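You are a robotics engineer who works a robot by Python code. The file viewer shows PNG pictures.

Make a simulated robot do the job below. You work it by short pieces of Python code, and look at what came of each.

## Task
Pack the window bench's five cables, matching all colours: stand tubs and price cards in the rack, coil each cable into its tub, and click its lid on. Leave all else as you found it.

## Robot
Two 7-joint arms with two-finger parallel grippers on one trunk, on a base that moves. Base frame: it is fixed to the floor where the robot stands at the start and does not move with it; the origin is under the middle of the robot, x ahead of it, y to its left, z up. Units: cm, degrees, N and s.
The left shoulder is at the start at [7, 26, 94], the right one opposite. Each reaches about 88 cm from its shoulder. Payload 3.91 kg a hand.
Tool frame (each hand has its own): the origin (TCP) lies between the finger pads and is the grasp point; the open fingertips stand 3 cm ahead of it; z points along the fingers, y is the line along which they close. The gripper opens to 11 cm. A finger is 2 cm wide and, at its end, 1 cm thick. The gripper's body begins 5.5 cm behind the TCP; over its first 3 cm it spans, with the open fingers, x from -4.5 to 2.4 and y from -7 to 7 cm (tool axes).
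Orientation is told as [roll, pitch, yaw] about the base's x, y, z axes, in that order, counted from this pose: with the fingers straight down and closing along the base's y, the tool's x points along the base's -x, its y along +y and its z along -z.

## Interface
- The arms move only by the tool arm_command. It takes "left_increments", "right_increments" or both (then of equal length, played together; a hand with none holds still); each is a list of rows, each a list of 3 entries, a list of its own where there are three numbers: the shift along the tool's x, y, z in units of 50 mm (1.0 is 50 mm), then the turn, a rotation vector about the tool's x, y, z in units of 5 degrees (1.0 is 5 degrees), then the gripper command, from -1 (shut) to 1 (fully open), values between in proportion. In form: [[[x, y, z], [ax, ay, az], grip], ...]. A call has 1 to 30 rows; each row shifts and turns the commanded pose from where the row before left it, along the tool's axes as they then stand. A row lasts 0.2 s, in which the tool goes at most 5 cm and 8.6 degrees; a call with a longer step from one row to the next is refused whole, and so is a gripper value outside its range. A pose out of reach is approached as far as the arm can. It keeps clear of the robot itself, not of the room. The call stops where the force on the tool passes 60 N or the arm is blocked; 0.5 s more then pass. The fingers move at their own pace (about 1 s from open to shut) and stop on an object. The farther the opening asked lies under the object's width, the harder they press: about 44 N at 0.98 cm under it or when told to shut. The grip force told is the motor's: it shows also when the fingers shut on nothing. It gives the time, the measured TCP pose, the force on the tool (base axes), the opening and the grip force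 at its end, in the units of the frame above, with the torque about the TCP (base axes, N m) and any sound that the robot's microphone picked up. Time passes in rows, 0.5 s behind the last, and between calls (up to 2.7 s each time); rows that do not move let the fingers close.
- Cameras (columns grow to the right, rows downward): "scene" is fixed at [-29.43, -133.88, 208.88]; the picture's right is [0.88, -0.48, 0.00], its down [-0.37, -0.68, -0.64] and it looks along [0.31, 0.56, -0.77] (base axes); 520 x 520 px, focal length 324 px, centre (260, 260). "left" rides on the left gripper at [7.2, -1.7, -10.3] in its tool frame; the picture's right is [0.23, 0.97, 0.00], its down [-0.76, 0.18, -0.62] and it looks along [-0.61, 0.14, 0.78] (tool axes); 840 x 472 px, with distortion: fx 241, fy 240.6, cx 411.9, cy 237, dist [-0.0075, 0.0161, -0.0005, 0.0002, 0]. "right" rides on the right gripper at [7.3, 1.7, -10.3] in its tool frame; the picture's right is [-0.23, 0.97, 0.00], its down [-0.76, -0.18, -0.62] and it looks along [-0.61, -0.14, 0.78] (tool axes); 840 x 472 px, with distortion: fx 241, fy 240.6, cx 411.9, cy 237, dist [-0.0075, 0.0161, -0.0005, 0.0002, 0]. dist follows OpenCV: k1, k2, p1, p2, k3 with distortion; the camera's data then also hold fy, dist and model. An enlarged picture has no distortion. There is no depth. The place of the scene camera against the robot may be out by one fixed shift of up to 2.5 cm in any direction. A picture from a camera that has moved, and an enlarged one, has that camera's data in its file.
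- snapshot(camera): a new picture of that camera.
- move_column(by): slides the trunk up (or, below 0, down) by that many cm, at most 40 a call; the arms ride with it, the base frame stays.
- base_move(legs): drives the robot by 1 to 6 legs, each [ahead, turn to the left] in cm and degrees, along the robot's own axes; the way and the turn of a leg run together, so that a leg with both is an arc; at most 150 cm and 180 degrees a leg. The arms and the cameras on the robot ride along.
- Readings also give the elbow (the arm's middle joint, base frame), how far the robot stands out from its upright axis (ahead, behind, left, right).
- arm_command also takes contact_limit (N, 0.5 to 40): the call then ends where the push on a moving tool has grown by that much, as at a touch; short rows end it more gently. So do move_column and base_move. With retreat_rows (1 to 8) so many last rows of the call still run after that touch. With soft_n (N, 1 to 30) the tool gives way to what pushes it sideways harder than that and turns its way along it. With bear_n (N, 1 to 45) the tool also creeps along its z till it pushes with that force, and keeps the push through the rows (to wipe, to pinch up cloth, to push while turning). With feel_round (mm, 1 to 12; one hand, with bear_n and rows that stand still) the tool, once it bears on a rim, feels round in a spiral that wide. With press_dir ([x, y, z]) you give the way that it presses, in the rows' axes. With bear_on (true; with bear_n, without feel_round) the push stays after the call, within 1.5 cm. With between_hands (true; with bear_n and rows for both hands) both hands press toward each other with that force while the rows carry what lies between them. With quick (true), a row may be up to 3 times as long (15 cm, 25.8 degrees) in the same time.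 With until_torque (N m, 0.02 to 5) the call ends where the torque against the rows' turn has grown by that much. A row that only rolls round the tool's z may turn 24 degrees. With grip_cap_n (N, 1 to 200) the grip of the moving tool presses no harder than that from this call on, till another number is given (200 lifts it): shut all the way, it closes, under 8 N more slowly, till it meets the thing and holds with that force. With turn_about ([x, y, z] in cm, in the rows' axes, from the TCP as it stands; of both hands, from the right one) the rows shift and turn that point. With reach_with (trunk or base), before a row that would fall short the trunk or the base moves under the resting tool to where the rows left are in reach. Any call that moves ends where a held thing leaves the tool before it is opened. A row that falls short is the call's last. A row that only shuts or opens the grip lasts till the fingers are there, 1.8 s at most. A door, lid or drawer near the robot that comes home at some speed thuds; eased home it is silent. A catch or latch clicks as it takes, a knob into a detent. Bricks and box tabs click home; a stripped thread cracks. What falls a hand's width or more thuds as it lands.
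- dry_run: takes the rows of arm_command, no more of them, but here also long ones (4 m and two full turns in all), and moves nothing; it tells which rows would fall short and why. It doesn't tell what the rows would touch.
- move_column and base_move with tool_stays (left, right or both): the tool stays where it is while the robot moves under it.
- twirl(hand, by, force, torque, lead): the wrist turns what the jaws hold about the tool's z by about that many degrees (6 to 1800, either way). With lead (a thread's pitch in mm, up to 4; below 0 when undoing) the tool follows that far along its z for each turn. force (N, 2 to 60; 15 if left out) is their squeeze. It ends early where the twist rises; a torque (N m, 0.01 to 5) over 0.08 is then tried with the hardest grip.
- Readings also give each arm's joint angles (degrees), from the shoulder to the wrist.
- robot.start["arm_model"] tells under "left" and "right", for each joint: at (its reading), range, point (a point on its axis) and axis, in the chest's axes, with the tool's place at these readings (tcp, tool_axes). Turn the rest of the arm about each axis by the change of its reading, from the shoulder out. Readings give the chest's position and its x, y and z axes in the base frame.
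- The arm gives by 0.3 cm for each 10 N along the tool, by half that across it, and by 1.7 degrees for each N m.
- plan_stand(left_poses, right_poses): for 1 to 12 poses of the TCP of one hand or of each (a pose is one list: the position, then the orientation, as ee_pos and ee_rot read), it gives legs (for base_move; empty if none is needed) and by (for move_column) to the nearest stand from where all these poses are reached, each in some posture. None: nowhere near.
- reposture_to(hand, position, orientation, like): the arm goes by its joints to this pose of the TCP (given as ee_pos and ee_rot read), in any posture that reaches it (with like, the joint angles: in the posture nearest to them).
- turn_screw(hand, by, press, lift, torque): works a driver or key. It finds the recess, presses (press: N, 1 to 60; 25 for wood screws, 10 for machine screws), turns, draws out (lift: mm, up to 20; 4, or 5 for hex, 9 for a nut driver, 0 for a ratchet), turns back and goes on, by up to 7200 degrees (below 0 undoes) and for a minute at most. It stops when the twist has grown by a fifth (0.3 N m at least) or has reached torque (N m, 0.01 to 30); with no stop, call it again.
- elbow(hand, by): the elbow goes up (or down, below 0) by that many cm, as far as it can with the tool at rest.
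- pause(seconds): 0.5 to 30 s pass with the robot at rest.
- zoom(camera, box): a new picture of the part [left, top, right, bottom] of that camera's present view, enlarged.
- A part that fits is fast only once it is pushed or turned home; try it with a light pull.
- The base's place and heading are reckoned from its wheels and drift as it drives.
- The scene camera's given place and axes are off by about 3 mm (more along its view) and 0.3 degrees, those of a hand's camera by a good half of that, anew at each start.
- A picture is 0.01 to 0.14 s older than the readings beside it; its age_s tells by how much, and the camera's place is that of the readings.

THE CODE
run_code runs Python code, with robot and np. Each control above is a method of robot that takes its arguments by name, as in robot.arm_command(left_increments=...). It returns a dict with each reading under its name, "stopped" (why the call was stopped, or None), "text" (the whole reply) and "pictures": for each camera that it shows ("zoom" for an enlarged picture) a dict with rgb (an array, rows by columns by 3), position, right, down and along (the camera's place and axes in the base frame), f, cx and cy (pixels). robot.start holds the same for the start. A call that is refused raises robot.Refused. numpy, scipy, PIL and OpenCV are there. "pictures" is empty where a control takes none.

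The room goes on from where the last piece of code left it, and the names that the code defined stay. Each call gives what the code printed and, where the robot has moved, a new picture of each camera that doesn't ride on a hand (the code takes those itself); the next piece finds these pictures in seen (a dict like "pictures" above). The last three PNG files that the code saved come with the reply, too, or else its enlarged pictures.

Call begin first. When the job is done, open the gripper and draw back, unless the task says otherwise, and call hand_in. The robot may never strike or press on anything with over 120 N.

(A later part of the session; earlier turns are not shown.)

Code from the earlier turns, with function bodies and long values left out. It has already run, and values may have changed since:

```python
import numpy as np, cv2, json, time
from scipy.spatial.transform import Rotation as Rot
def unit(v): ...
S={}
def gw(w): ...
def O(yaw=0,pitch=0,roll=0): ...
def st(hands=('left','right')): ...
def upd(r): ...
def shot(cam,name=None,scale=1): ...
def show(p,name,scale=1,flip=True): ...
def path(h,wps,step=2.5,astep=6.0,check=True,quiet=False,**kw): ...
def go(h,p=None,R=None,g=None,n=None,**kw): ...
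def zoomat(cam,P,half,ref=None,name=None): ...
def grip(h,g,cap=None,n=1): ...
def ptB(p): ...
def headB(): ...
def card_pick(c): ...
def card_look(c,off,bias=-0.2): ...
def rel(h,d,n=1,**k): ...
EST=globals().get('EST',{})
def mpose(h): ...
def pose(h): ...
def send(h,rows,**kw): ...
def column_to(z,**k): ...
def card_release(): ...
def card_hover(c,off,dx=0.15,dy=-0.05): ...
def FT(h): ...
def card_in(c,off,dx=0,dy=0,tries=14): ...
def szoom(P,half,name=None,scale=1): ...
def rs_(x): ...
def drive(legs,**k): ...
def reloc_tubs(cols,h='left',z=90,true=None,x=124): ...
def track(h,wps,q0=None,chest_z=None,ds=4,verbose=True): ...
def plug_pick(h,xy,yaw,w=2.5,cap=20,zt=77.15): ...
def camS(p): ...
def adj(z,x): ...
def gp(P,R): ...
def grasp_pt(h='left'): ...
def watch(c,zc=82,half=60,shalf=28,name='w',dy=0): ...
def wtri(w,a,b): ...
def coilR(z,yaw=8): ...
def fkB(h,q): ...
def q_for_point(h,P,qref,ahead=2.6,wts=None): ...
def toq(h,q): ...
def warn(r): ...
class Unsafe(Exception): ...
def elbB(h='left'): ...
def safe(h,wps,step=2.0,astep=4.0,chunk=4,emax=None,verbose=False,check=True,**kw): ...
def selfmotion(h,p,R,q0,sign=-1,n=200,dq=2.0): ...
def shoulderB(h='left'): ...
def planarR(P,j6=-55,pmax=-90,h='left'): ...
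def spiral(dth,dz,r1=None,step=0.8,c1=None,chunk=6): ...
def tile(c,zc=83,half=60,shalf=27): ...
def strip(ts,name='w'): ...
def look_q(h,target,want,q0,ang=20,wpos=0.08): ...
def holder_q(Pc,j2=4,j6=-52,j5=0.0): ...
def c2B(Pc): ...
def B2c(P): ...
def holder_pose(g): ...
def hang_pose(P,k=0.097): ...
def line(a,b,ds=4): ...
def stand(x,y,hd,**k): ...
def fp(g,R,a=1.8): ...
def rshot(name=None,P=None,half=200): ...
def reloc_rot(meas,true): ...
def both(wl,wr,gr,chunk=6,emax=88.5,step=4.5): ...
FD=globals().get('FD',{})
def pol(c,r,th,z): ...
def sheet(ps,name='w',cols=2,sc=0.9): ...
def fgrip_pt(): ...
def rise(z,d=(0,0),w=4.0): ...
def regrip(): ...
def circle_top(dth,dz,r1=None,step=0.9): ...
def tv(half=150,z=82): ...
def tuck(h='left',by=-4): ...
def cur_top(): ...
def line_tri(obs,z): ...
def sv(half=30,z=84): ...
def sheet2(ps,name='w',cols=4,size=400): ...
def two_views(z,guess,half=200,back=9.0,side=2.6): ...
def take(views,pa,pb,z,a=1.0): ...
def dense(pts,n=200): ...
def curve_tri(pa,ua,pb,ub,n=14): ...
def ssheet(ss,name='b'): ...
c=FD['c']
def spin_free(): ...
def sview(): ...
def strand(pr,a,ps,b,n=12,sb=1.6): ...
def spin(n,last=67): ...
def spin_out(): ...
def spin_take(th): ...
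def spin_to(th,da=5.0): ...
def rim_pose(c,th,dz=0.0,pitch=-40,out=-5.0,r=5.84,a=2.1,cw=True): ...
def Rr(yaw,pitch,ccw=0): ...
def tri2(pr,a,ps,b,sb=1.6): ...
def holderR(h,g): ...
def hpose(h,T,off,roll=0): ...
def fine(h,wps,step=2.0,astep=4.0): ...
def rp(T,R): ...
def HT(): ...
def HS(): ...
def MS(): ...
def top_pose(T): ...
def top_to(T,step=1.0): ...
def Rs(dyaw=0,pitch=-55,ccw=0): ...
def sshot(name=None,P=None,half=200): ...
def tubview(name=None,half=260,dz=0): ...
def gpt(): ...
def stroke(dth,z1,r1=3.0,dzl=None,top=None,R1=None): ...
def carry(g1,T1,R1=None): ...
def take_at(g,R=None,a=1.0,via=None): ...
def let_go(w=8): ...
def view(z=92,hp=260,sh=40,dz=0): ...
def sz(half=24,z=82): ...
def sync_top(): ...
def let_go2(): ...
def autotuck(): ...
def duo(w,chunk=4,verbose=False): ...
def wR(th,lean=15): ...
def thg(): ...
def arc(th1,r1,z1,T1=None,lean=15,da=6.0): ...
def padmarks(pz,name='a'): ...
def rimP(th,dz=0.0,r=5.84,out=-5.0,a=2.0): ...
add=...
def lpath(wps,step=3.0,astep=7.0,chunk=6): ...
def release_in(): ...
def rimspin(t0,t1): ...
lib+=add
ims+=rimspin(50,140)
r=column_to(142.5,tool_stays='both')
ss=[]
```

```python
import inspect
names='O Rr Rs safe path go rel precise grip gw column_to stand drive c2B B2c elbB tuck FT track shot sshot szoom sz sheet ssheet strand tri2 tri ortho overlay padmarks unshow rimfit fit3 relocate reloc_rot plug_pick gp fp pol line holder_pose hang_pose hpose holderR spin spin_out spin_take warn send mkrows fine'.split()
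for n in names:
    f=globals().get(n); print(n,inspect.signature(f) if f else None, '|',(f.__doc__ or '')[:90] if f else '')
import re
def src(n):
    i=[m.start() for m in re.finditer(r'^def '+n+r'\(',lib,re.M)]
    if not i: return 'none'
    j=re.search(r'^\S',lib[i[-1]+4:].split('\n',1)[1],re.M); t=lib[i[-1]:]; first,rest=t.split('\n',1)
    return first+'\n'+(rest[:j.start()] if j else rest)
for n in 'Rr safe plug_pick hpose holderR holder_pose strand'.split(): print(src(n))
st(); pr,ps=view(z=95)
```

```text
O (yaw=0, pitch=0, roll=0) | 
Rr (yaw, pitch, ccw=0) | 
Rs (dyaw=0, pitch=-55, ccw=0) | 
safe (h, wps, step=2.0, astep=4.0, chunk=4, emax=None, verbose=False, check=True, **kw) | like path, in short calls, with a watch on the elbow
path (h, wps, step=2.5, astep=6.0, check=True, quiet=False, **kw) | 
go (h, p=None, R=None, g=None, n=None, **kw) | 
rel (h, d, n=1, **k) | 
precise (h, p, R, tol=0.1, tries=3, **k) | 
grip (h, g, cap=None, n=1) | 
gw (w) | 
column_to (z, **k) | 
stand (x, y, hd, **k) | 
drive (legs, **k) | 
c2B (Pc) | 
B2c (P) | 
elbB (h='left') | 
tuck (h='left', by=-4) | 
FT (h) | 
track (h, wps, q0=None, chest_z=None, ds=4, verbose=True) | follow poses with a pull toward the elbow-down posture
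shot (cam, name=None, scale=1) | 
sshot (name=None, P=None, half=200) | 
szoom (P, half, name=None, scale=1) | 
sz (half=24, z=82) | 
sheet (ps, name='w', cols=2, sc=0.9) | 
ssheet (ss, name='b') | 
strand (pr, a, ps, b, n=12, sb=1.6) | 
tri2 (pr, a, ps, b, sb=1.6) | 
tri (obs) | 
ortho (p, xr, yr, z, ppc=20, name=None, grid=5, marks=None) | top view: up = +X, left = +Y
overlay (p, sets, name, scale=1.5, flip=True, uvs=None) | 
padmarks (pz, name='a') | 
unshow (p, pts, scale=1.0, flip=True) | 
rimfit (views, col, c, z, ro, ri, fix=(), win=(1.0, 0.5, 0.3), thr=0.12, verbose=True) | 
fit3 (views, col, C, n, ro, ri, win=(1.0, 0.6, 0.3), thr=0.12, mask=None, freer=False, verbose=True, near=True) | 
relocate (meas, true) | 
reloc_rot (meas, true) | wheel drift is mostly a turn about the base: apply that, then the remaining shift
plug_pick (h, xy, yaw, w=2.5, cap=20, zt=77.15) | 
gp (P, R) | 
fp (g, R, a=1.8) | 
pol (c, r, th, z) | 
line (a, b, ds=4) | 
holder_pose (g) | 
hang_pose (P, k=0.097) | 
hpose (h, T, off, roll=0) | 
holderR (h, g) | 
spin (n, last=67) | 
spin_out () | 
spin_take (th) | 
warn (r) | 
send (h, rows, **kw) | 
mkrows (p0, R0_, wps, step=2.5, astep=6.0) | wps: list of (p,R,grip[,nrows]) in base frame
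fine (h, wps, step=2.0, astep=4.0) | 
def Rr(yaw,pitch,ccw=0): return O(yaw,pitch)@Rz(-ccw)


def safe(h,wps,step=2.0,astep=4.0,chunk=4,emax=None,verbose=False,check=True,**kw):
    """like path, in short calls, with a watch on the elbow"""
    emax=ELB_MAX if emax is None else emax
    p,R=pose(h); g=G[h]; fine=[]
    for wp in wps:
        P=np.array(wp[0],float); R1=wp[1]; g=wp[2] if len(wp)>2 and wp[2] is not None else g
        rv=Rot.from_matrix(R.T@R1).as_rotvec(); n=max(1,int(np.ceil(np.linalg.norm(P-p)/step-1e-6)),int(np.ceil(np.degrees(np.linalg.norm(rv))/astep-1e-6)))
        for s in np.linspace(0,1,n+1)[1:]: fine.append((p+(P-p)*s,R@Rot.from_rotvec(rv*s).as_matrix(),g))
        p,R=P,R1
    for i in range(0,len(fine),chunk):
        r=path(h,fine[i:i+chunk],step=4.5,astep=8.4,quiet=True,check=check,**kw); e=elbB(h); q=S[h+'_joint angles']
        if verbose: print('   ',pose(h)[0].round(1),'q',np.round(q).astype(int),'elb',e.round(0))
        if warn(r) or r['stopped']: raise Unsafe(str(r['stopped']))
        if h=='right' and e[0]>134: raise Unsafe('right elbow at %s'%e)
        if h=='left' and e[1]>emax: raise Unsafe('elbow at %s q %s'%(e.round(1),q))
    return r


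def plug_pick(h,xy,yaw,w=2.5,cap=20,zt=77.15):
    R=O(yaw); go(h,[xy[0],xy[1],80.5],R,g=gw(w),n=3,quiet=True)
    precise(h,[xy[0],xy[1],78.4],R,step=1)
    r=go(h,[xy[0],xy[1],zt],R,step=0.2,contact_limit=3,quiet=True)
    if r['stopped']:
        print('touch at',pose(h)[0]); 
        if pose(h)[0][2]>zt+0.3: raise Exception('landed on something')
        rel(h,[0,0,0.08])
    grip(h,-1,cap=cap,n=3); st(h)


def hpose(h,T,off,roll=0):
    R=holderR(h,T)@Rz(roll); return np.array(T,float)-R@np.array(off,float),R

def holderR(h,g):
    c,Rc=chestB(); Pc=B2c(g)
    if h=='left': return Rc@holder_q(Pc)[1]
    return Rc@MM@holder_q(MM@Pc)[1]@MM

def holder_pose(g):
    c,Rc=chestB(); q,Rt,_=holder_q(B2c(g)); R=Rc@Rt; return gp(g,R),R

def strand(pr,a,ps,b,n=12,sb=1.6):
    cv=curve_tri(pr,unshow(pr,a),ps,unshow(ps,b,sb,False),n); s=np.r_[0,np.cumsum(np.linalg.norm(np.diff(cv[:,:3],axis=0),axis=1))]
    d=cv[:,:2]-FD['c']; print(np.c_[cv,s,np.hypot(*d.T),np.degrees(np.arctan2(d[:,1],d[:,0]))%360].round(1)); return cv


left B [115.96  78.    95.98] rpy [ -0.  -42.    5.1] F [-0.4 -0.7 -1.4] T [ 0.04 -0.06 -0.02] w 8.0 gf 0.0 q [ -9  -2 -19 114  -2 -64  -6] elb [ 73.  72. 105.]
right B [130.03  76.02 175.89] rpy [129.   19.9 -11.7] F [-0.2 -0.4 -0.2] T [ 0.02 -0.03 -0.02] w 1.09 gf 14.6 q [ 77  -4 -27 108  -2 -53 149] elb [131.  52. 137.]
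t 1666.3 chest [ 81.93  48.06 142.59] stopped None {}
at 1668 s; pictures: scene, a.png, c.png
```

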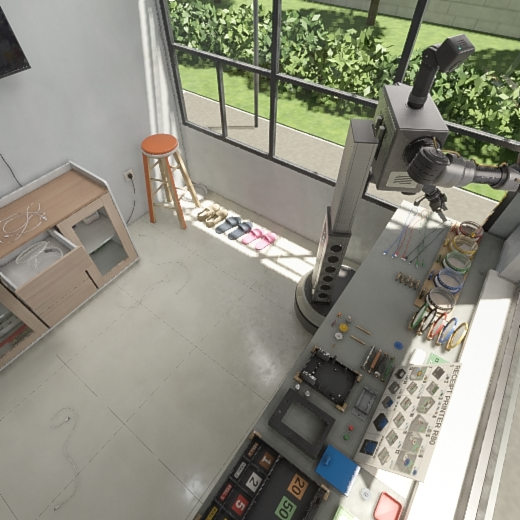

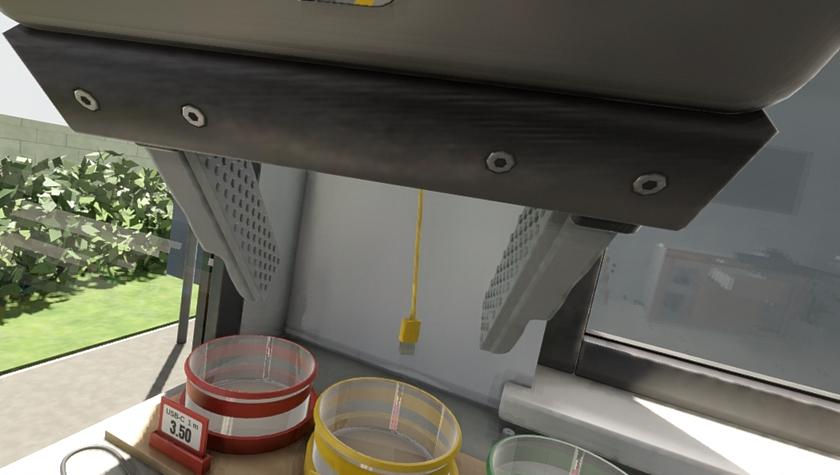

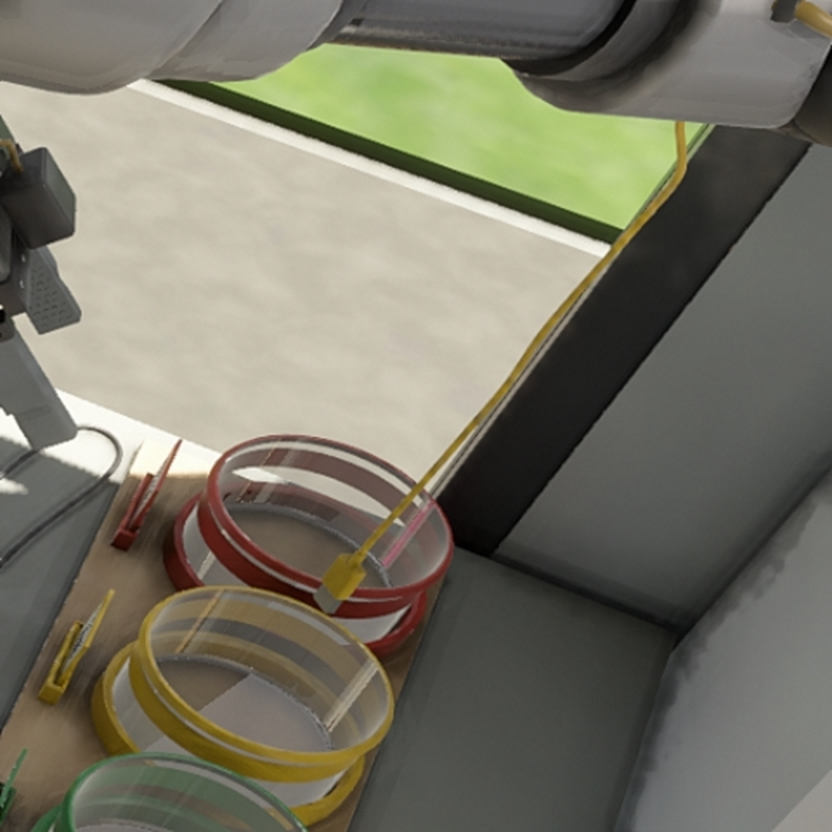

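```python
print(src('tri2'),src('Rs'))
print(tri2(pr,(412,318),ps,(357,556)))
cv=strand(pr,[(412,318),(415,280),(418,235),(420,192)],ps,[(357,556),(420,490),(490,405),(545,330),(620,245),(680,178)],6)
```

```text
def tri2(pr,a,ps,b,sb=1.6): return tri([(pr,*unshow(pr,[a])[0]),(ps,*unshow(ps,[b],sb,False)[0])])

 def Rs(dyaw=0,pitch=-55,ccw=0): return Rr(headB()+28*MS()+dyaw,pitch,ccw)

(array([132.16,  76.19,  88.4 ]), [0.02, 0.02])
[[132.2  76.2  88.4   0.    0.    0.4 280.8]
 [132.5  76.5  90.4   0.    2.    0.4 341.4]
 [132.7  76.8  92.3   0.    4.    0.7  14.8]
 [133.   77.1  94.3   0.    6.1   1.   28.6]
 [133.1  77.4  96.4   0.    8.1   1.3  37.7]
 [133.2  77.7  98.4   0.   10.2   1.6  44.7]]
at 1668 s; pictures: none, as the robot has not moved
```

```python
ok,p1=take_at([132.4,76.45,90.0],Rs(-15,-62))
F0=FT('right')[0].copy(); 
for i in range(12):
    top_to(FD['top']+[0,0,0.4]); F=FT('right')[0]-F0; print(FD['top'][2].round(1),F.round(1),FT('left')[0].round(1),S['right_gripper_width'])
    if F[2]<-5.5: break
p2=sshot(None,[132.4,76.45,89],200); sheet([p1,p2]); s=szoom([132,76.6,110],70,'c',1.6)
```

```text
w 0.32
176.4 [ 0.2 -0.4  0. ] [-0.8 -0.5  1.4] 1.09
176.8 [ 0.  -0.1 -0.2] [ 0.4  0.  -0.3] 1.09
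177.2 [-0.4 -0.7 -0.2] [-0.8 -0.2  0.7] 1.09
177.6 [ 0.1 -0.   0.7] [-0.6 -0.   0.2] 1.09
178.0 [-0.8 -0.4  0. ] [ 0.4 -0.2 -0.2] 1.09
178.4 [-0.4 -0.4  0.4] [-0.5  0.4  0.1] 1.09
178.8 [-0.4  0.2  0.2] [ 0.3 -1.3  0.3] 1.09
179.2 [-0.3  0.1 -0.5] [ 0.1 -0.   0.7] 1.09
179.6 [-1.2 -0.3 -2.2] [ 0.4 -0.8  2.6] 1.09
180.0 [-0.2 -0.8 -2.7] [-0.3 -0.4  4.4] 1.09
180.4 [ 0.  -0.4 -4.5] [ 0.1 -0.   5.2] 1.09
180.8 [ 0.4 -0.2 -4.1] [ 0.1 -0.   4.2] 1.03
at 1689 s; pictures: scene, w.png, c.png
```

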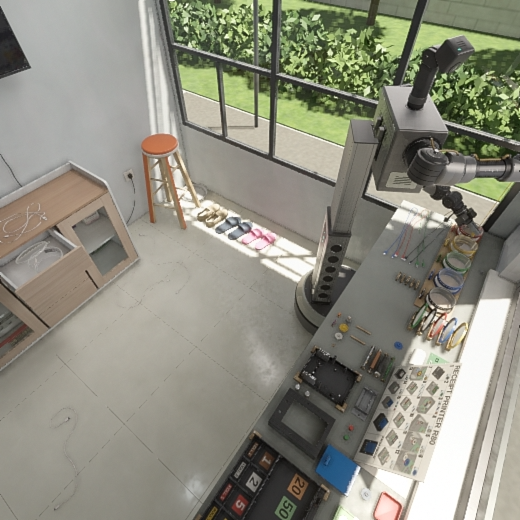

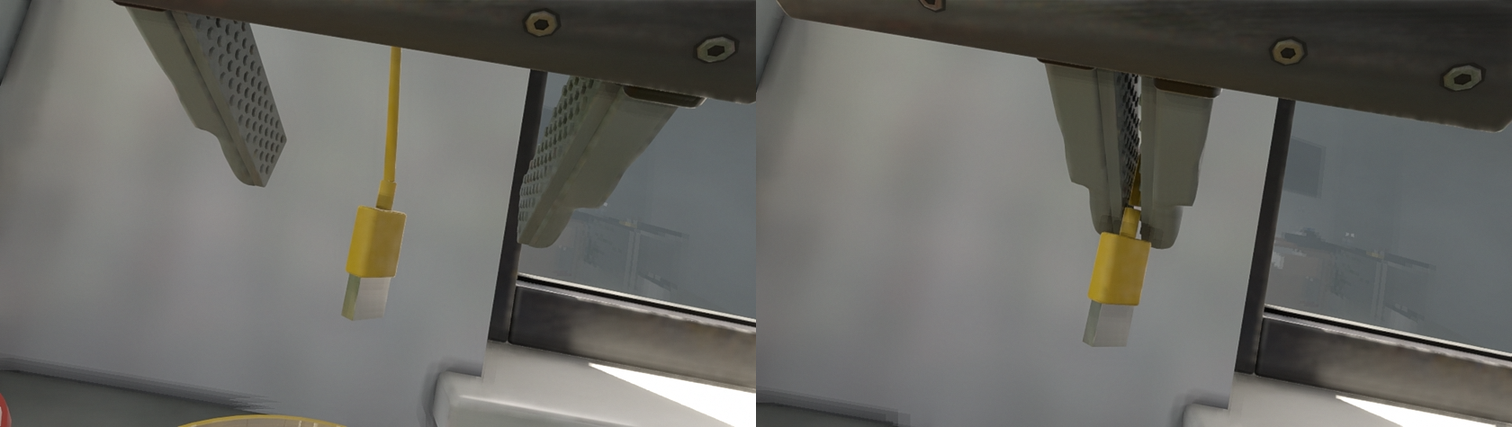

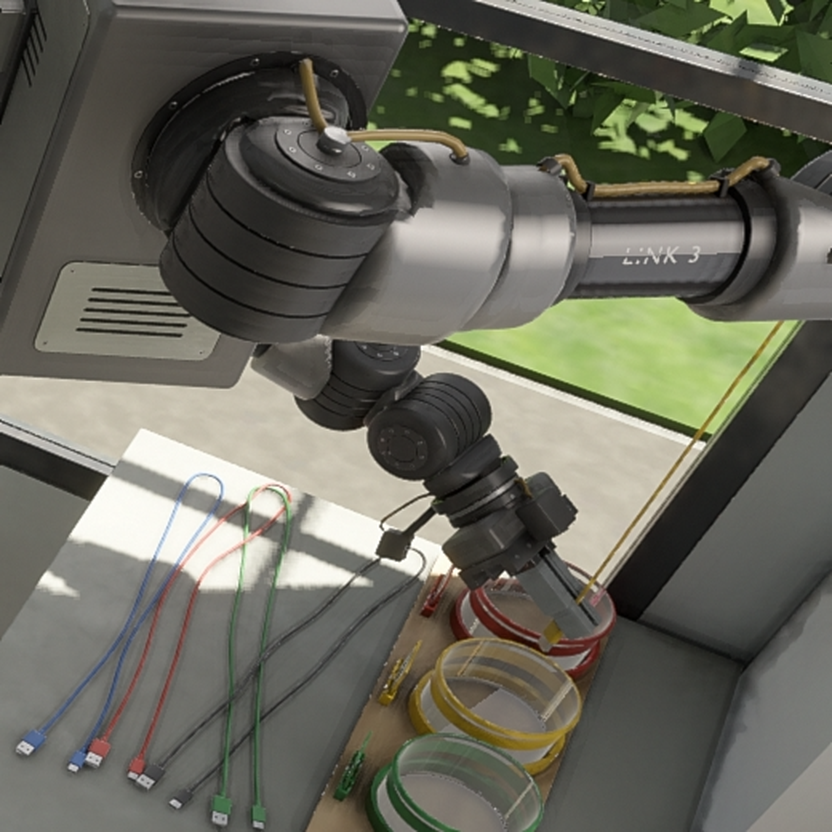

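```python
top_to(FD['top']-[0,0,2.0]); let_go(); pr0,ps0=view(z=92)
top_to([132.0,76.6,170.5]); upd(robot.pause(seconds=3)); pr,ps=view(z=92,hp=330); st()
q=shot('right'); show(q,'b')
```

```text
left B [113.94  73.16  96.02] rpy [  0.2 -45.1  14. ] F [0.6 0.6 0.3] T [-0.02 -0.02  0.02] w 7.96 gf 0.0 q [-14  -4 -37 115  40 -54 -29] elb [ 71.  68. 105.]
right B [130.06  75.97 170.46] rpy [126.6  20.5 -11.7] F [-0.1 -0.  -0.2] T [ 0.   -0.01  0.03] w 1.01 gf 22.5 q [ 70  -3 -28 114  -2 -53 149] elb [131.  51. 132.]
t 1702.5 chest [ 82.12  47.95 142.14] stopped None {}
at 1703 s; pictures: scene, a.png, c.png, b.png
```

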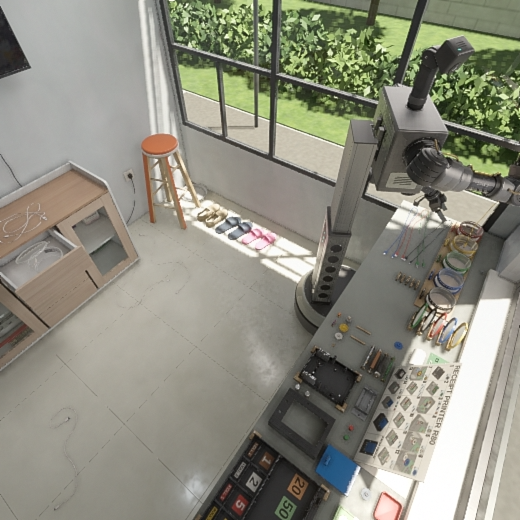

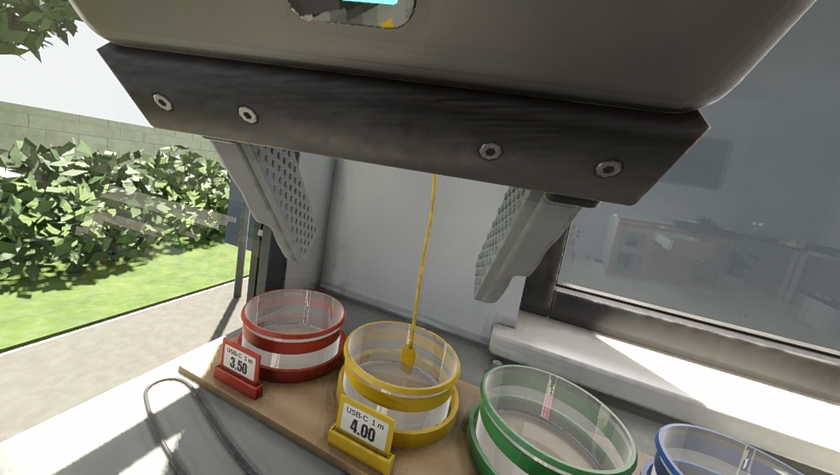

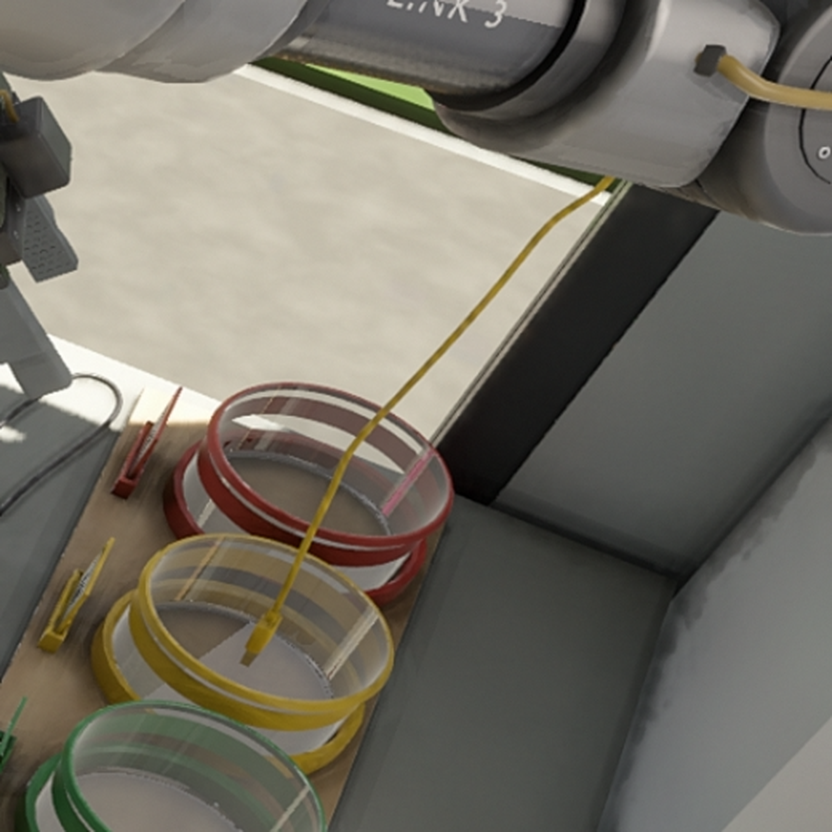

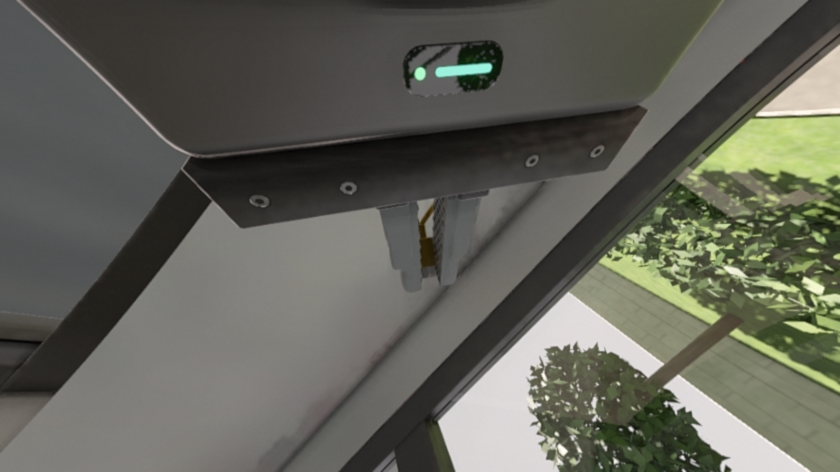

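```python
p,R=pose('right'); z=zoomat('right',p+1.0*R[:,2],70,None,'a'); padmarks(z,'b') if False else None
cv=strand(pr,[(412,338),(416,300),(423,255),(429,215),(434,178)],ps,[(276,608),(305,545),(345,460),(400,395),(470,315),(540,238),(608,182)],8)
print(src('padmarks'))
```

```text
[[131.9  76.   81.4   0.    0.    0.7 253.5]
 [131.5  76.   84.1   0.1   2.7   0.8 223. ]
 [131.1  76.1  86.6   0.    5.3   1.1 208.6]
 [130.7  76.   89.1   0.    7.8   1.5 203.6]
 [130.6  76.   91.4   0.   10.1   1.6 201.9]
 [130.7  76.1  93.6   0.   12.3   1.4 200.8]
 [131.   76.2  95.8   0.   14.5   1.2 198.6]
 [131.2  76.4  98.    0.   16.7   0.9 194.1]]
none
at 1703 s; pictures: a.png
```

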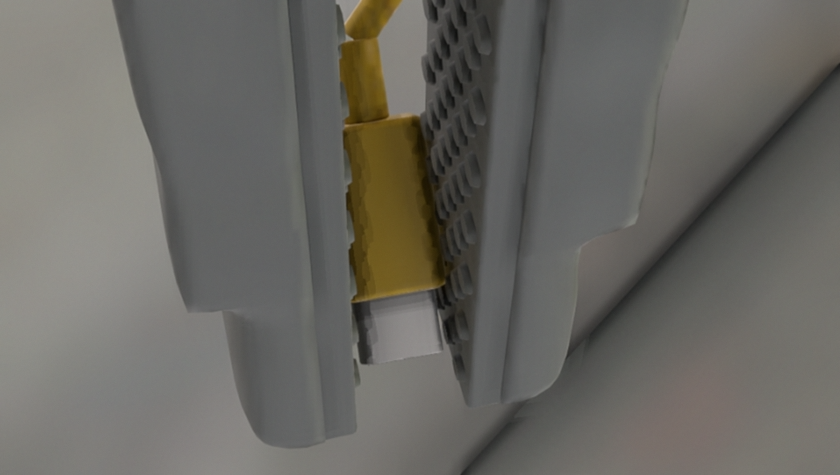

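```python
top_to([132.2,76.9,169.3]); pr,ps=view(z=101,hp=300,dz=11,sh=44)
```

```text
Traceback (most recent call last):
  File "code232", line 1, in <module>
    top_to([132.2,76.9,169.3]); pr,ps=view(z=101,hp=300,dz=11,sh=44)
                                      ~~~~^^^^^^^^^^^^^^^^^^^^^^^^^^
Short: left: left hand would fall short: row 4, 5 (row 4: the arm would meet the robot's body; short by 2.1 cm and 0.0 degrees; another posture of the arm reaches the last pose; with reach_with the robot looks for a place from which the rows are in reach)
at 1704 s; pictures: scene
```

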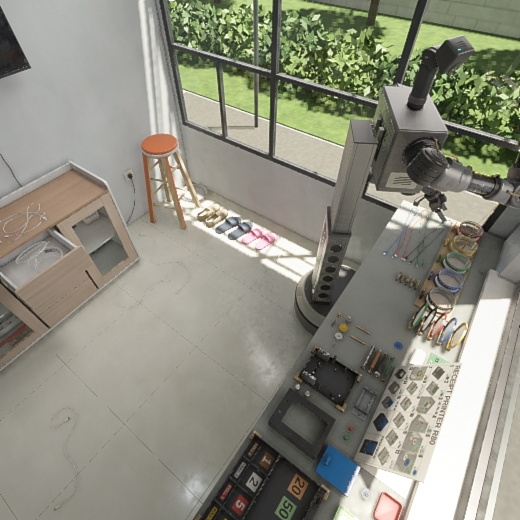

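```python
lib+='''
def pre(g,R=None,back=9.0,hp=260,sh=44):
    h=HS(); R=Rs(5) if R is None else R; d=unit(np.r_[R[:2,2],0]); g=np.array(g,float)
    safe(h,[(fp(g-back*d,R),R,gw(8))],step=2.5,astep=6,chunk=5,emax=88.5)
    pr=sshot('a',g+[0,0,-3],hp); ps=szoom(g+[0,0,-8],sh,'c',1.6); return pr,ps
'''
exec(lib[lib.rindex('def pre('):])
pr,ps=pre([132,76.6,105],back=10); st('left')
```

```text
left B [120.69  75.21 106.02] rpy [ -0.  -54.9   7.2] F [ 0.6 -0.5 -0.2] T [-0.03 -0.01  0.01] w 7.96 gf 0.0 q [ -3  -4 -34 121  28 -63 -23] elb [ 78.  72. 105.]
t 1705.7 chest [ 82.16  47.97 142.18] stopped None {}
at 1706 s; pictures: scene, a.png, c.png
```

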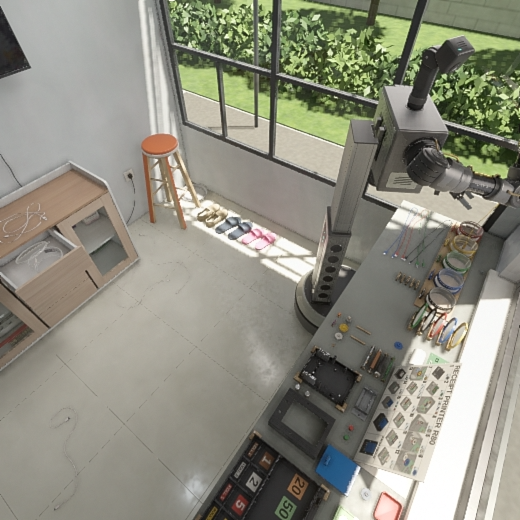

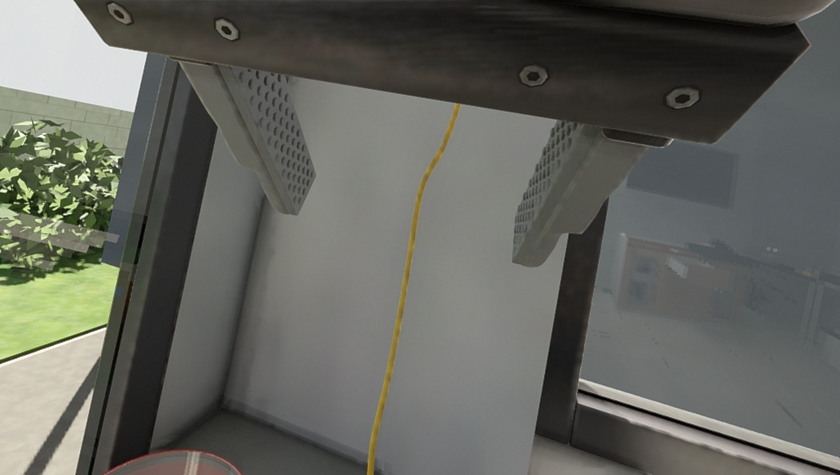

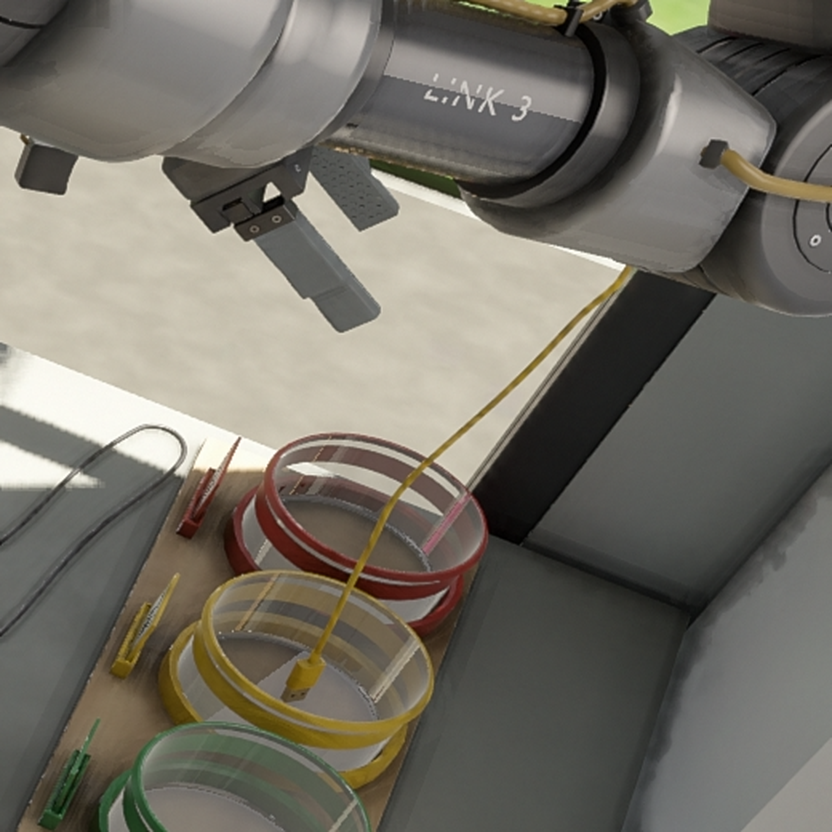

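```python
cv=strand(pr,[(371,470),(385,390),(403,300),(420,195),(440,152),(457,105)],ps,[(350,585),(392,502),(440,450),(500,395),(560,335),(600,300),(630,268)],10)
```

```text
[[130.8  76.6  89.    0.    0.    1.3 180.3]
 [130.8  76.6  91.2   0.    2.3   1.3 177.9]
 [131.   76.7  93.4   0.    4.4   1.1 175. ]
 [131.4  76.7  95.6   0.    6.7   0.7 172. ]
 [131.8  76.8  97.8   0.    9.    0.3 144.4]
 [132.2  77.1 100.2   0.   11.4   0.5  73.1]
 [132.6  77.3 102.7   0.   13.9   0.9  51.3]
 [133.1  77.  105.3   0.   16.5   1.1  23.8]
 [133.3  76.4 107.9   0.   19.2   1.2 349.6]
 [132.6  75.9 110.4   1.8  21.9   0.9 305.1]]
at 1706 s; pictures: none, as the robot has not moved
```

```python
ok,p=take_at([132.95,77.1,104.6],Rs(5)); assert ok
carry(pol(c,3.8,30,103.6),np.r_[pol(c,2,30,0)[:2],FD['top'][2]-1.0]); ss=[sz(28,86)]
stroke(-110,97.3,3.8,R1=Rs(0,-52)); ss.append(sz(28,86)); ims=[tubview(dz=3,half=300)]
stroke(-110,91.5,3.8,R1=Rs(-10,-50,-15)); ss.append(sz(28,86)); ims.append(tubview(dz=2,half=300))
ssheet(ss); sheet(ims)
```

```text
w 0.22
stroke to th 280 z 97.3 top [132.4  74.6 162. ] elb [ 86.  75. 106.] [130.  47. 125.] F [ 0.5 -1.   0. ]
stroke to th 170 z 91.5 top [130.1  77.  156.2] elb [ 83.  82. 106.] [128.  46. 121.] F [-0.4 -0.   0.4]
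at 1727 s; pictures: scene, b.png, w.png
```

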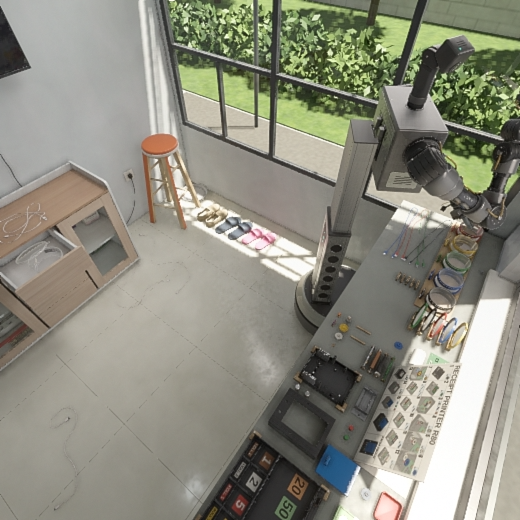

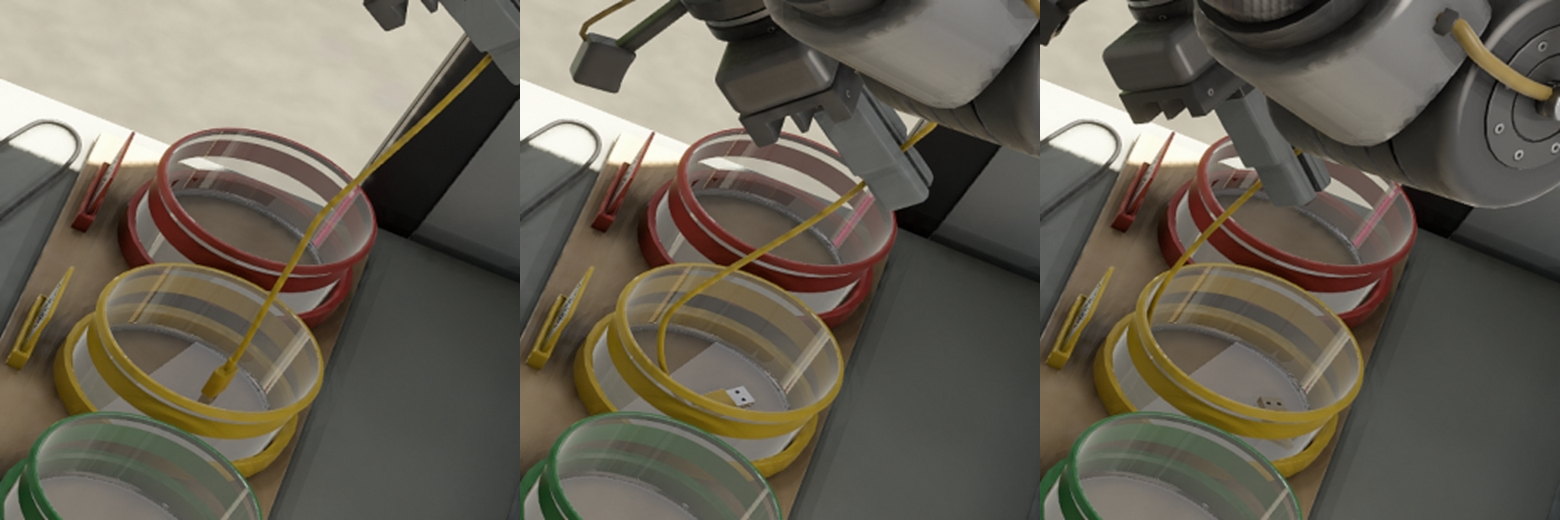

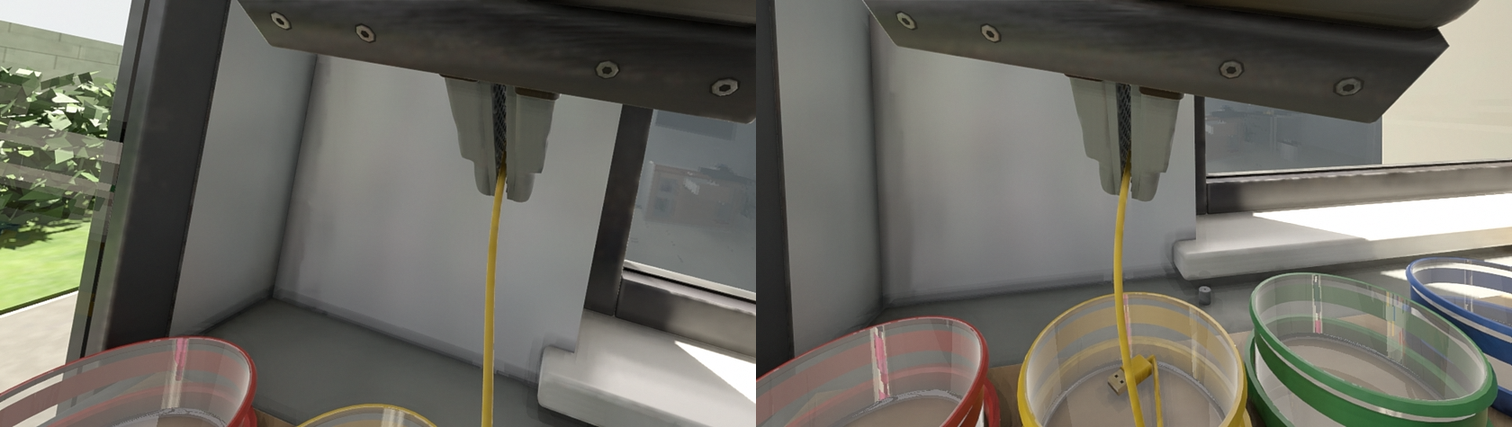

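```python
ss=[];ims=[]
stroke(-55,91.2,4.5,R1=Rs(-5,-46,-40)); ss.append(sz()); ims.append(tubview(dz=2,half=300))
stroke(-45,89.0,4.3,R1=Rs(-8,-44,-65)); ss.append(sz()); ims.append(tubview(dz=1,half=300))
ssheet(ss); sheet(ims)
```

```text
tuck left [ 85.7  86.  108. ] -> [ 85.3  76.3 105.9] [ 11  -4 -16  82 -17 -48 -39]
stroke to th 115 z 91.2 top [131.2  78.4 155.9] elb [ 85.  76. 106.] [128.  47. 122.] F [ 0.2 -0.5 -0.3]
stroke to th 68 z 89.0 top [132.8  78.5 153.8] elb [ 89.  81. 108.] [128.  46. 121.] F [-0.   0.4  0.7]
at 1734 s; pictures: scene, b.png, w.png
```

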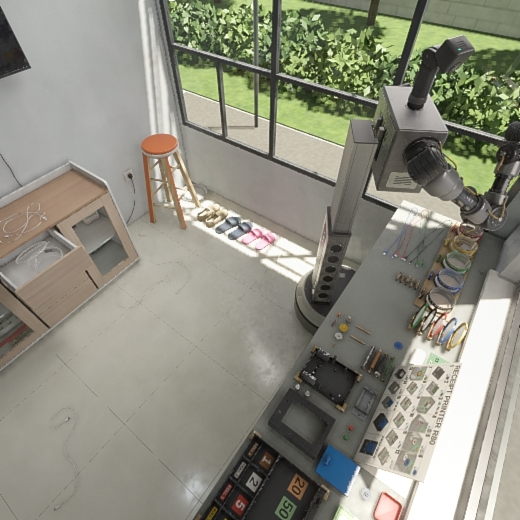

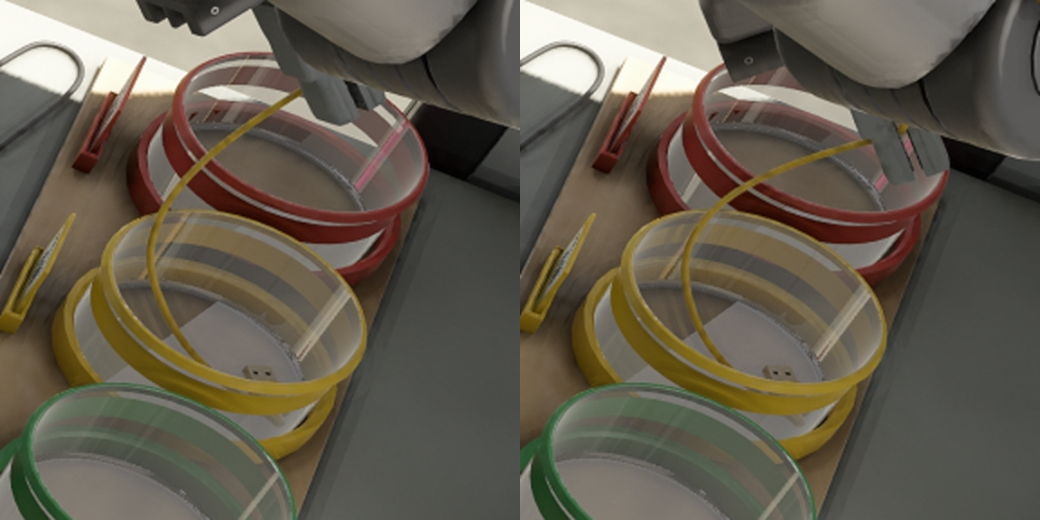

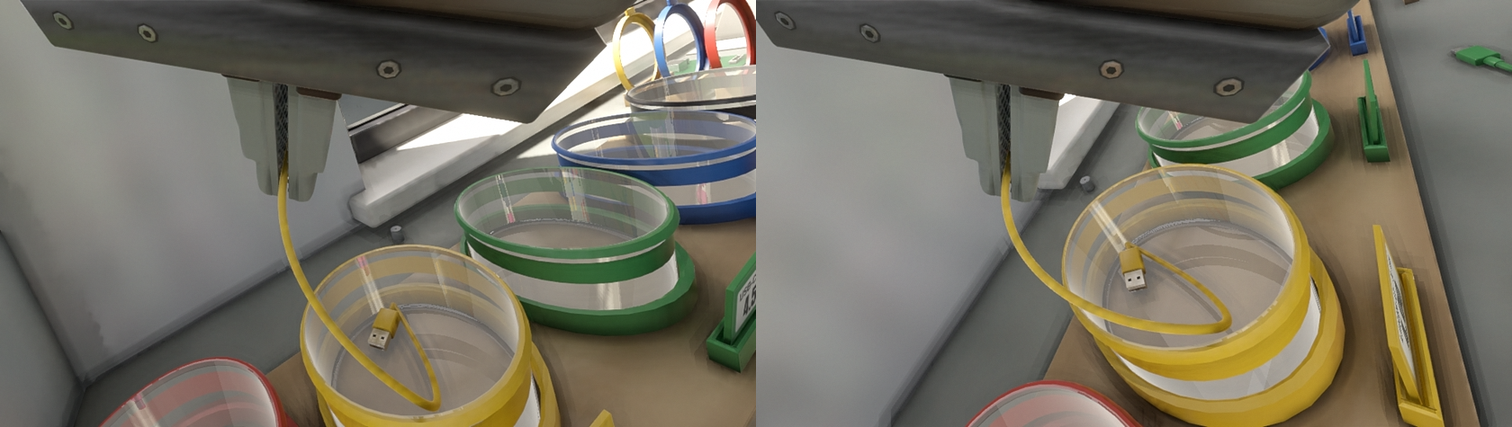

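```python
ss=[];ims=[]
stroke(-40,84.5,3.8,R1=Rr(0,-25,-65)); ss.append(sz()); ims.append(tubview(dz=0,half=300))
column_to(136,tool_stays='both'); EST.clear(); sync_top(); autotuck(); print(FD['top'],gpt())
stroke(-22,80.5,3.6,R1=Rr(5,-15,-88)); ss.append(sz()); ims.append(tubview(dz=-1,half=300))
ssheet(ss); sheet(ims); st()
```

```text
stroke to th 28 z 84.5 top [133.8  77.5 149.3] elb [ 97.  79. 112.] [127.  44. 118.] F [ 0.4  0.1 -0.2]
[133.93  77.55 149.34] [135.41  78.42  84.66]
stroke to th 7 z 80.5 top [134.1  76.8 145.2] elb [101.  79. 110.] [128.  44. 113.] F [ 0.8  0.  -0.1]
left B [135.37  76.97  81.51] rpy [ 14.9  -0.6 -83. ] F [ 0.8  0.  -0.1] T [-0.03  0.01  0.01] w 0.3 gf 14.4 q [ 39 -12 -32  40 -21 -62 -59] elb [101.  79. 110.]
right B [132.13  76.31 145.48] rpy [112.2  23.3 -19.7] F [-0.4  0.3  0. ] T [-0.    0.06 -0.02] w 1.0 gf 22.2 q [ 49   4 -36 123   5 -53 140] elb [127.  45. 113.]
t 1740.2 chest [ 82.    48.06 135.99] stopped None {}
at 1741 s; pictures: scene, b.png, w.png
```

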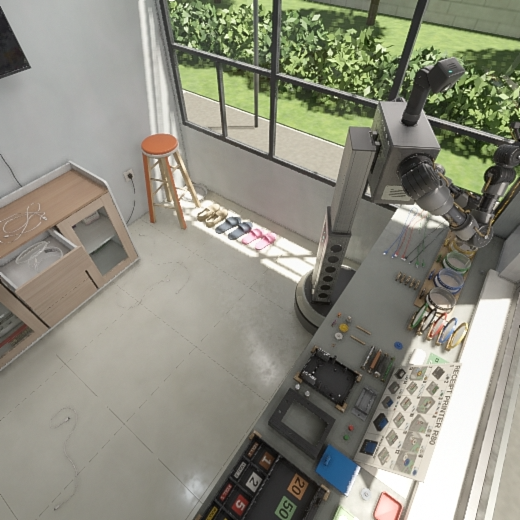

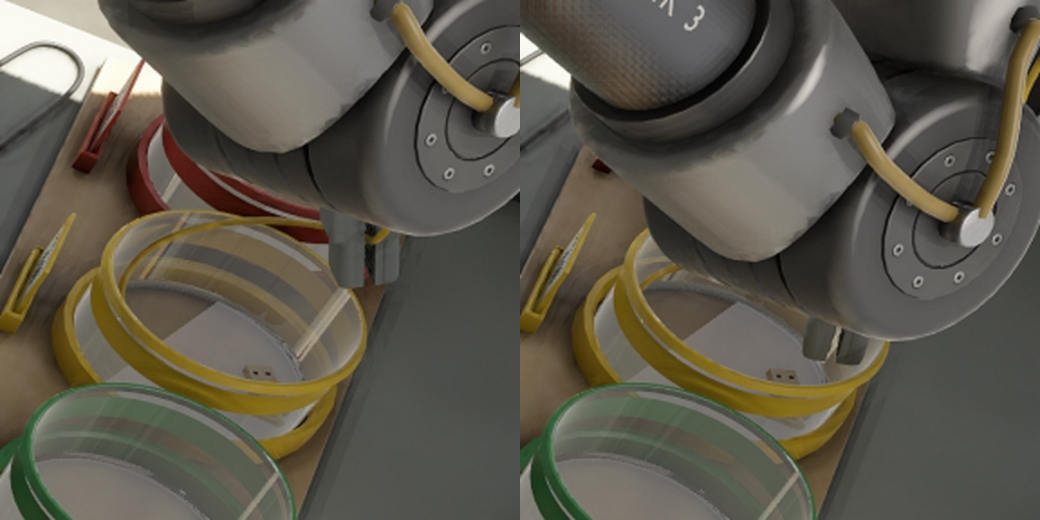

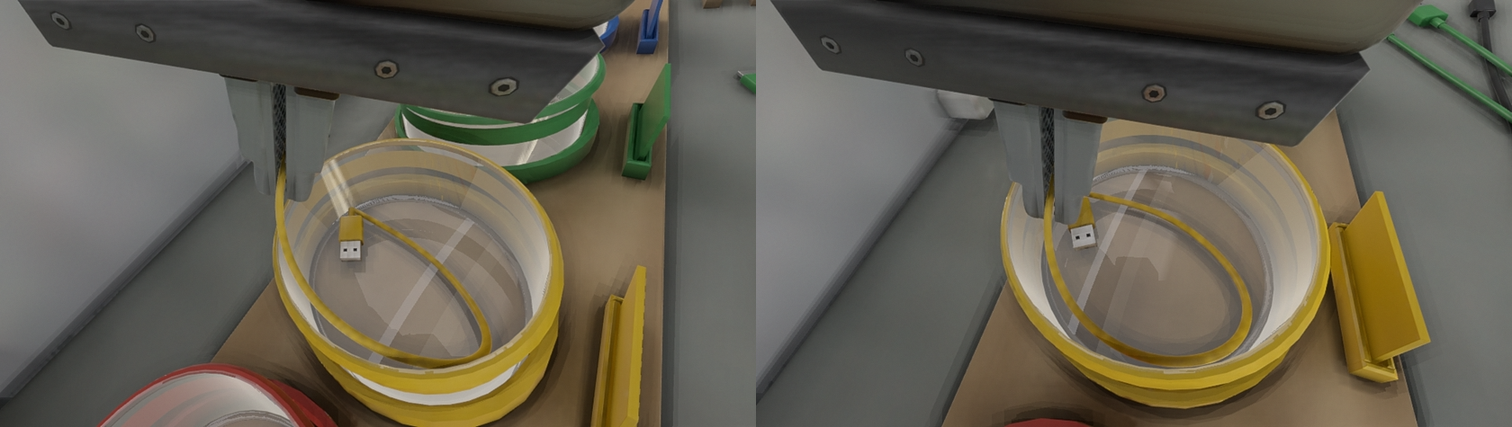

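```python
ims=[]
top_to(np.r_[pol(c,2,-60,0)[:2],142.8])
stroke(3,78.0,3.5,dzl=2.8,top=pol(c,2,-70,0)[:2],R1=Rr(5,-15,-88)); ims.append(tubview(dz=-2,half=300))
arc(FD['th'],3.15,78.2); grip('left',gw(1.4),n=2); ims.append(tubview(dz=-2,half=300))
sheet(ims); st('left')
```

```text
stroke to th 9 z 78.0 top [132.8  74.7 140. ] elb [102.  78. 110.] [125.  41. 109.] F [-0.3 -1.4  4.8]
left B [134.93  77.08  79.15] rpy [ 15.   -1.  -80.9] F [-0.4 -0.3  0.8] T [-0.02 -0.    0.  ] w 1.37 gf 0.0 q [ 39 -12 -34  36 -18 -58 -59] elb [101.  79. 109.]
t 1745.0 chest [ 82.03  48.08 135.82] stopped None {}
at 1745 s; pictures: scene, w.png
```

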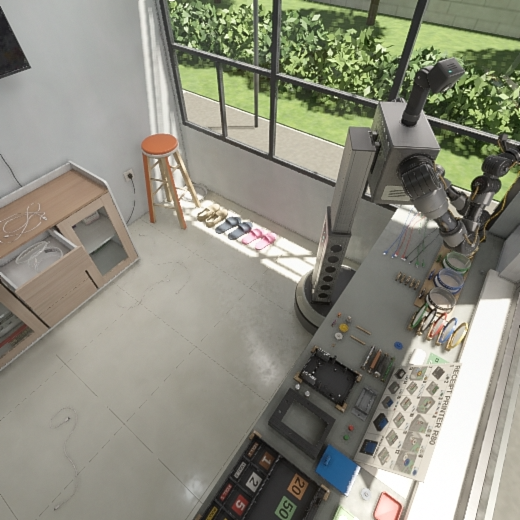

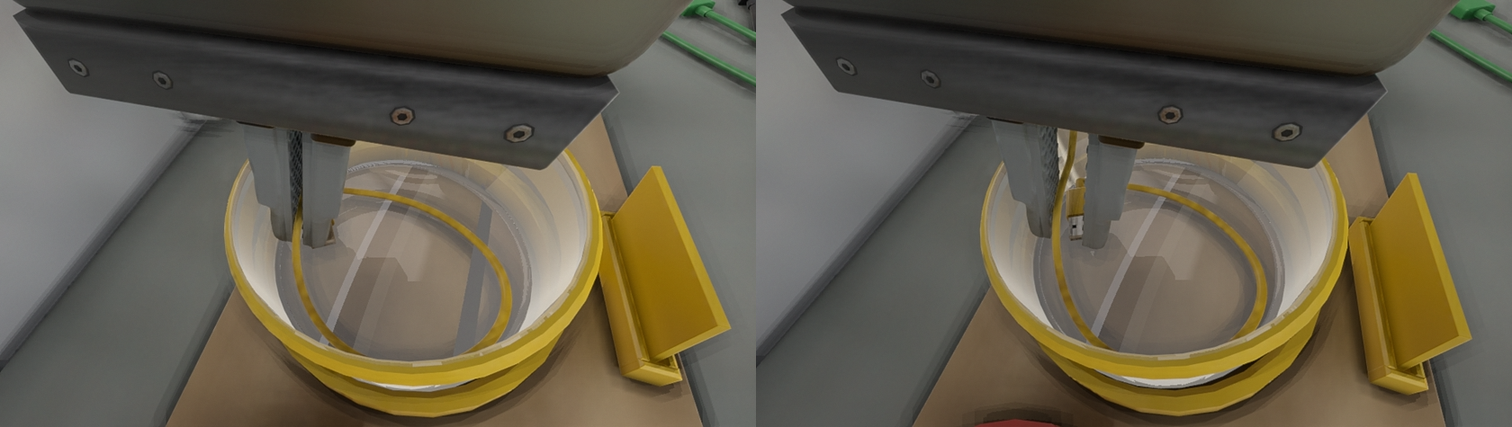

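```python
lib+='''
def lift_out():
    h=HS(); ims=[]; th=FD['th']; arc(th-8*MS(),3.1,82.0); ims.append(tubview(dz=-1,half=300))
    p,R=pose(h); d=unit(np.r_[-R[:2,0],0])
    safe(h,[(p-2.0*d+[0,0,1.5],R,gw(3.0)),(p-6*d+[0,0,4.0],R,gw(5.0))],step=1.0,chunk=8,emax=88.5); ims.append(tubview(dz=0,half=300))
    return ims
'''
exec(lib[lib.rindex('def lift_out('):])
ims=lift_out(); sheet(ims); ssheet([sz(30,86)]); st('left')
```

```text
left B [133.09  83.25  86.84] rpy [ 14.5  -3.1 -73.2] F [ 0.6  0.3 -0.2] T [0.04 0.01 0.  ] w 5.0 gf 0.1 q [ 34  -7 -18  60 -29 -78 -54] elb [ 98.  82. 106.]
t 1749.4 chest [ 82.02  48.04 135.88] stopped None {}
at 1750 s; pictures: scene, w.png, b.png
```

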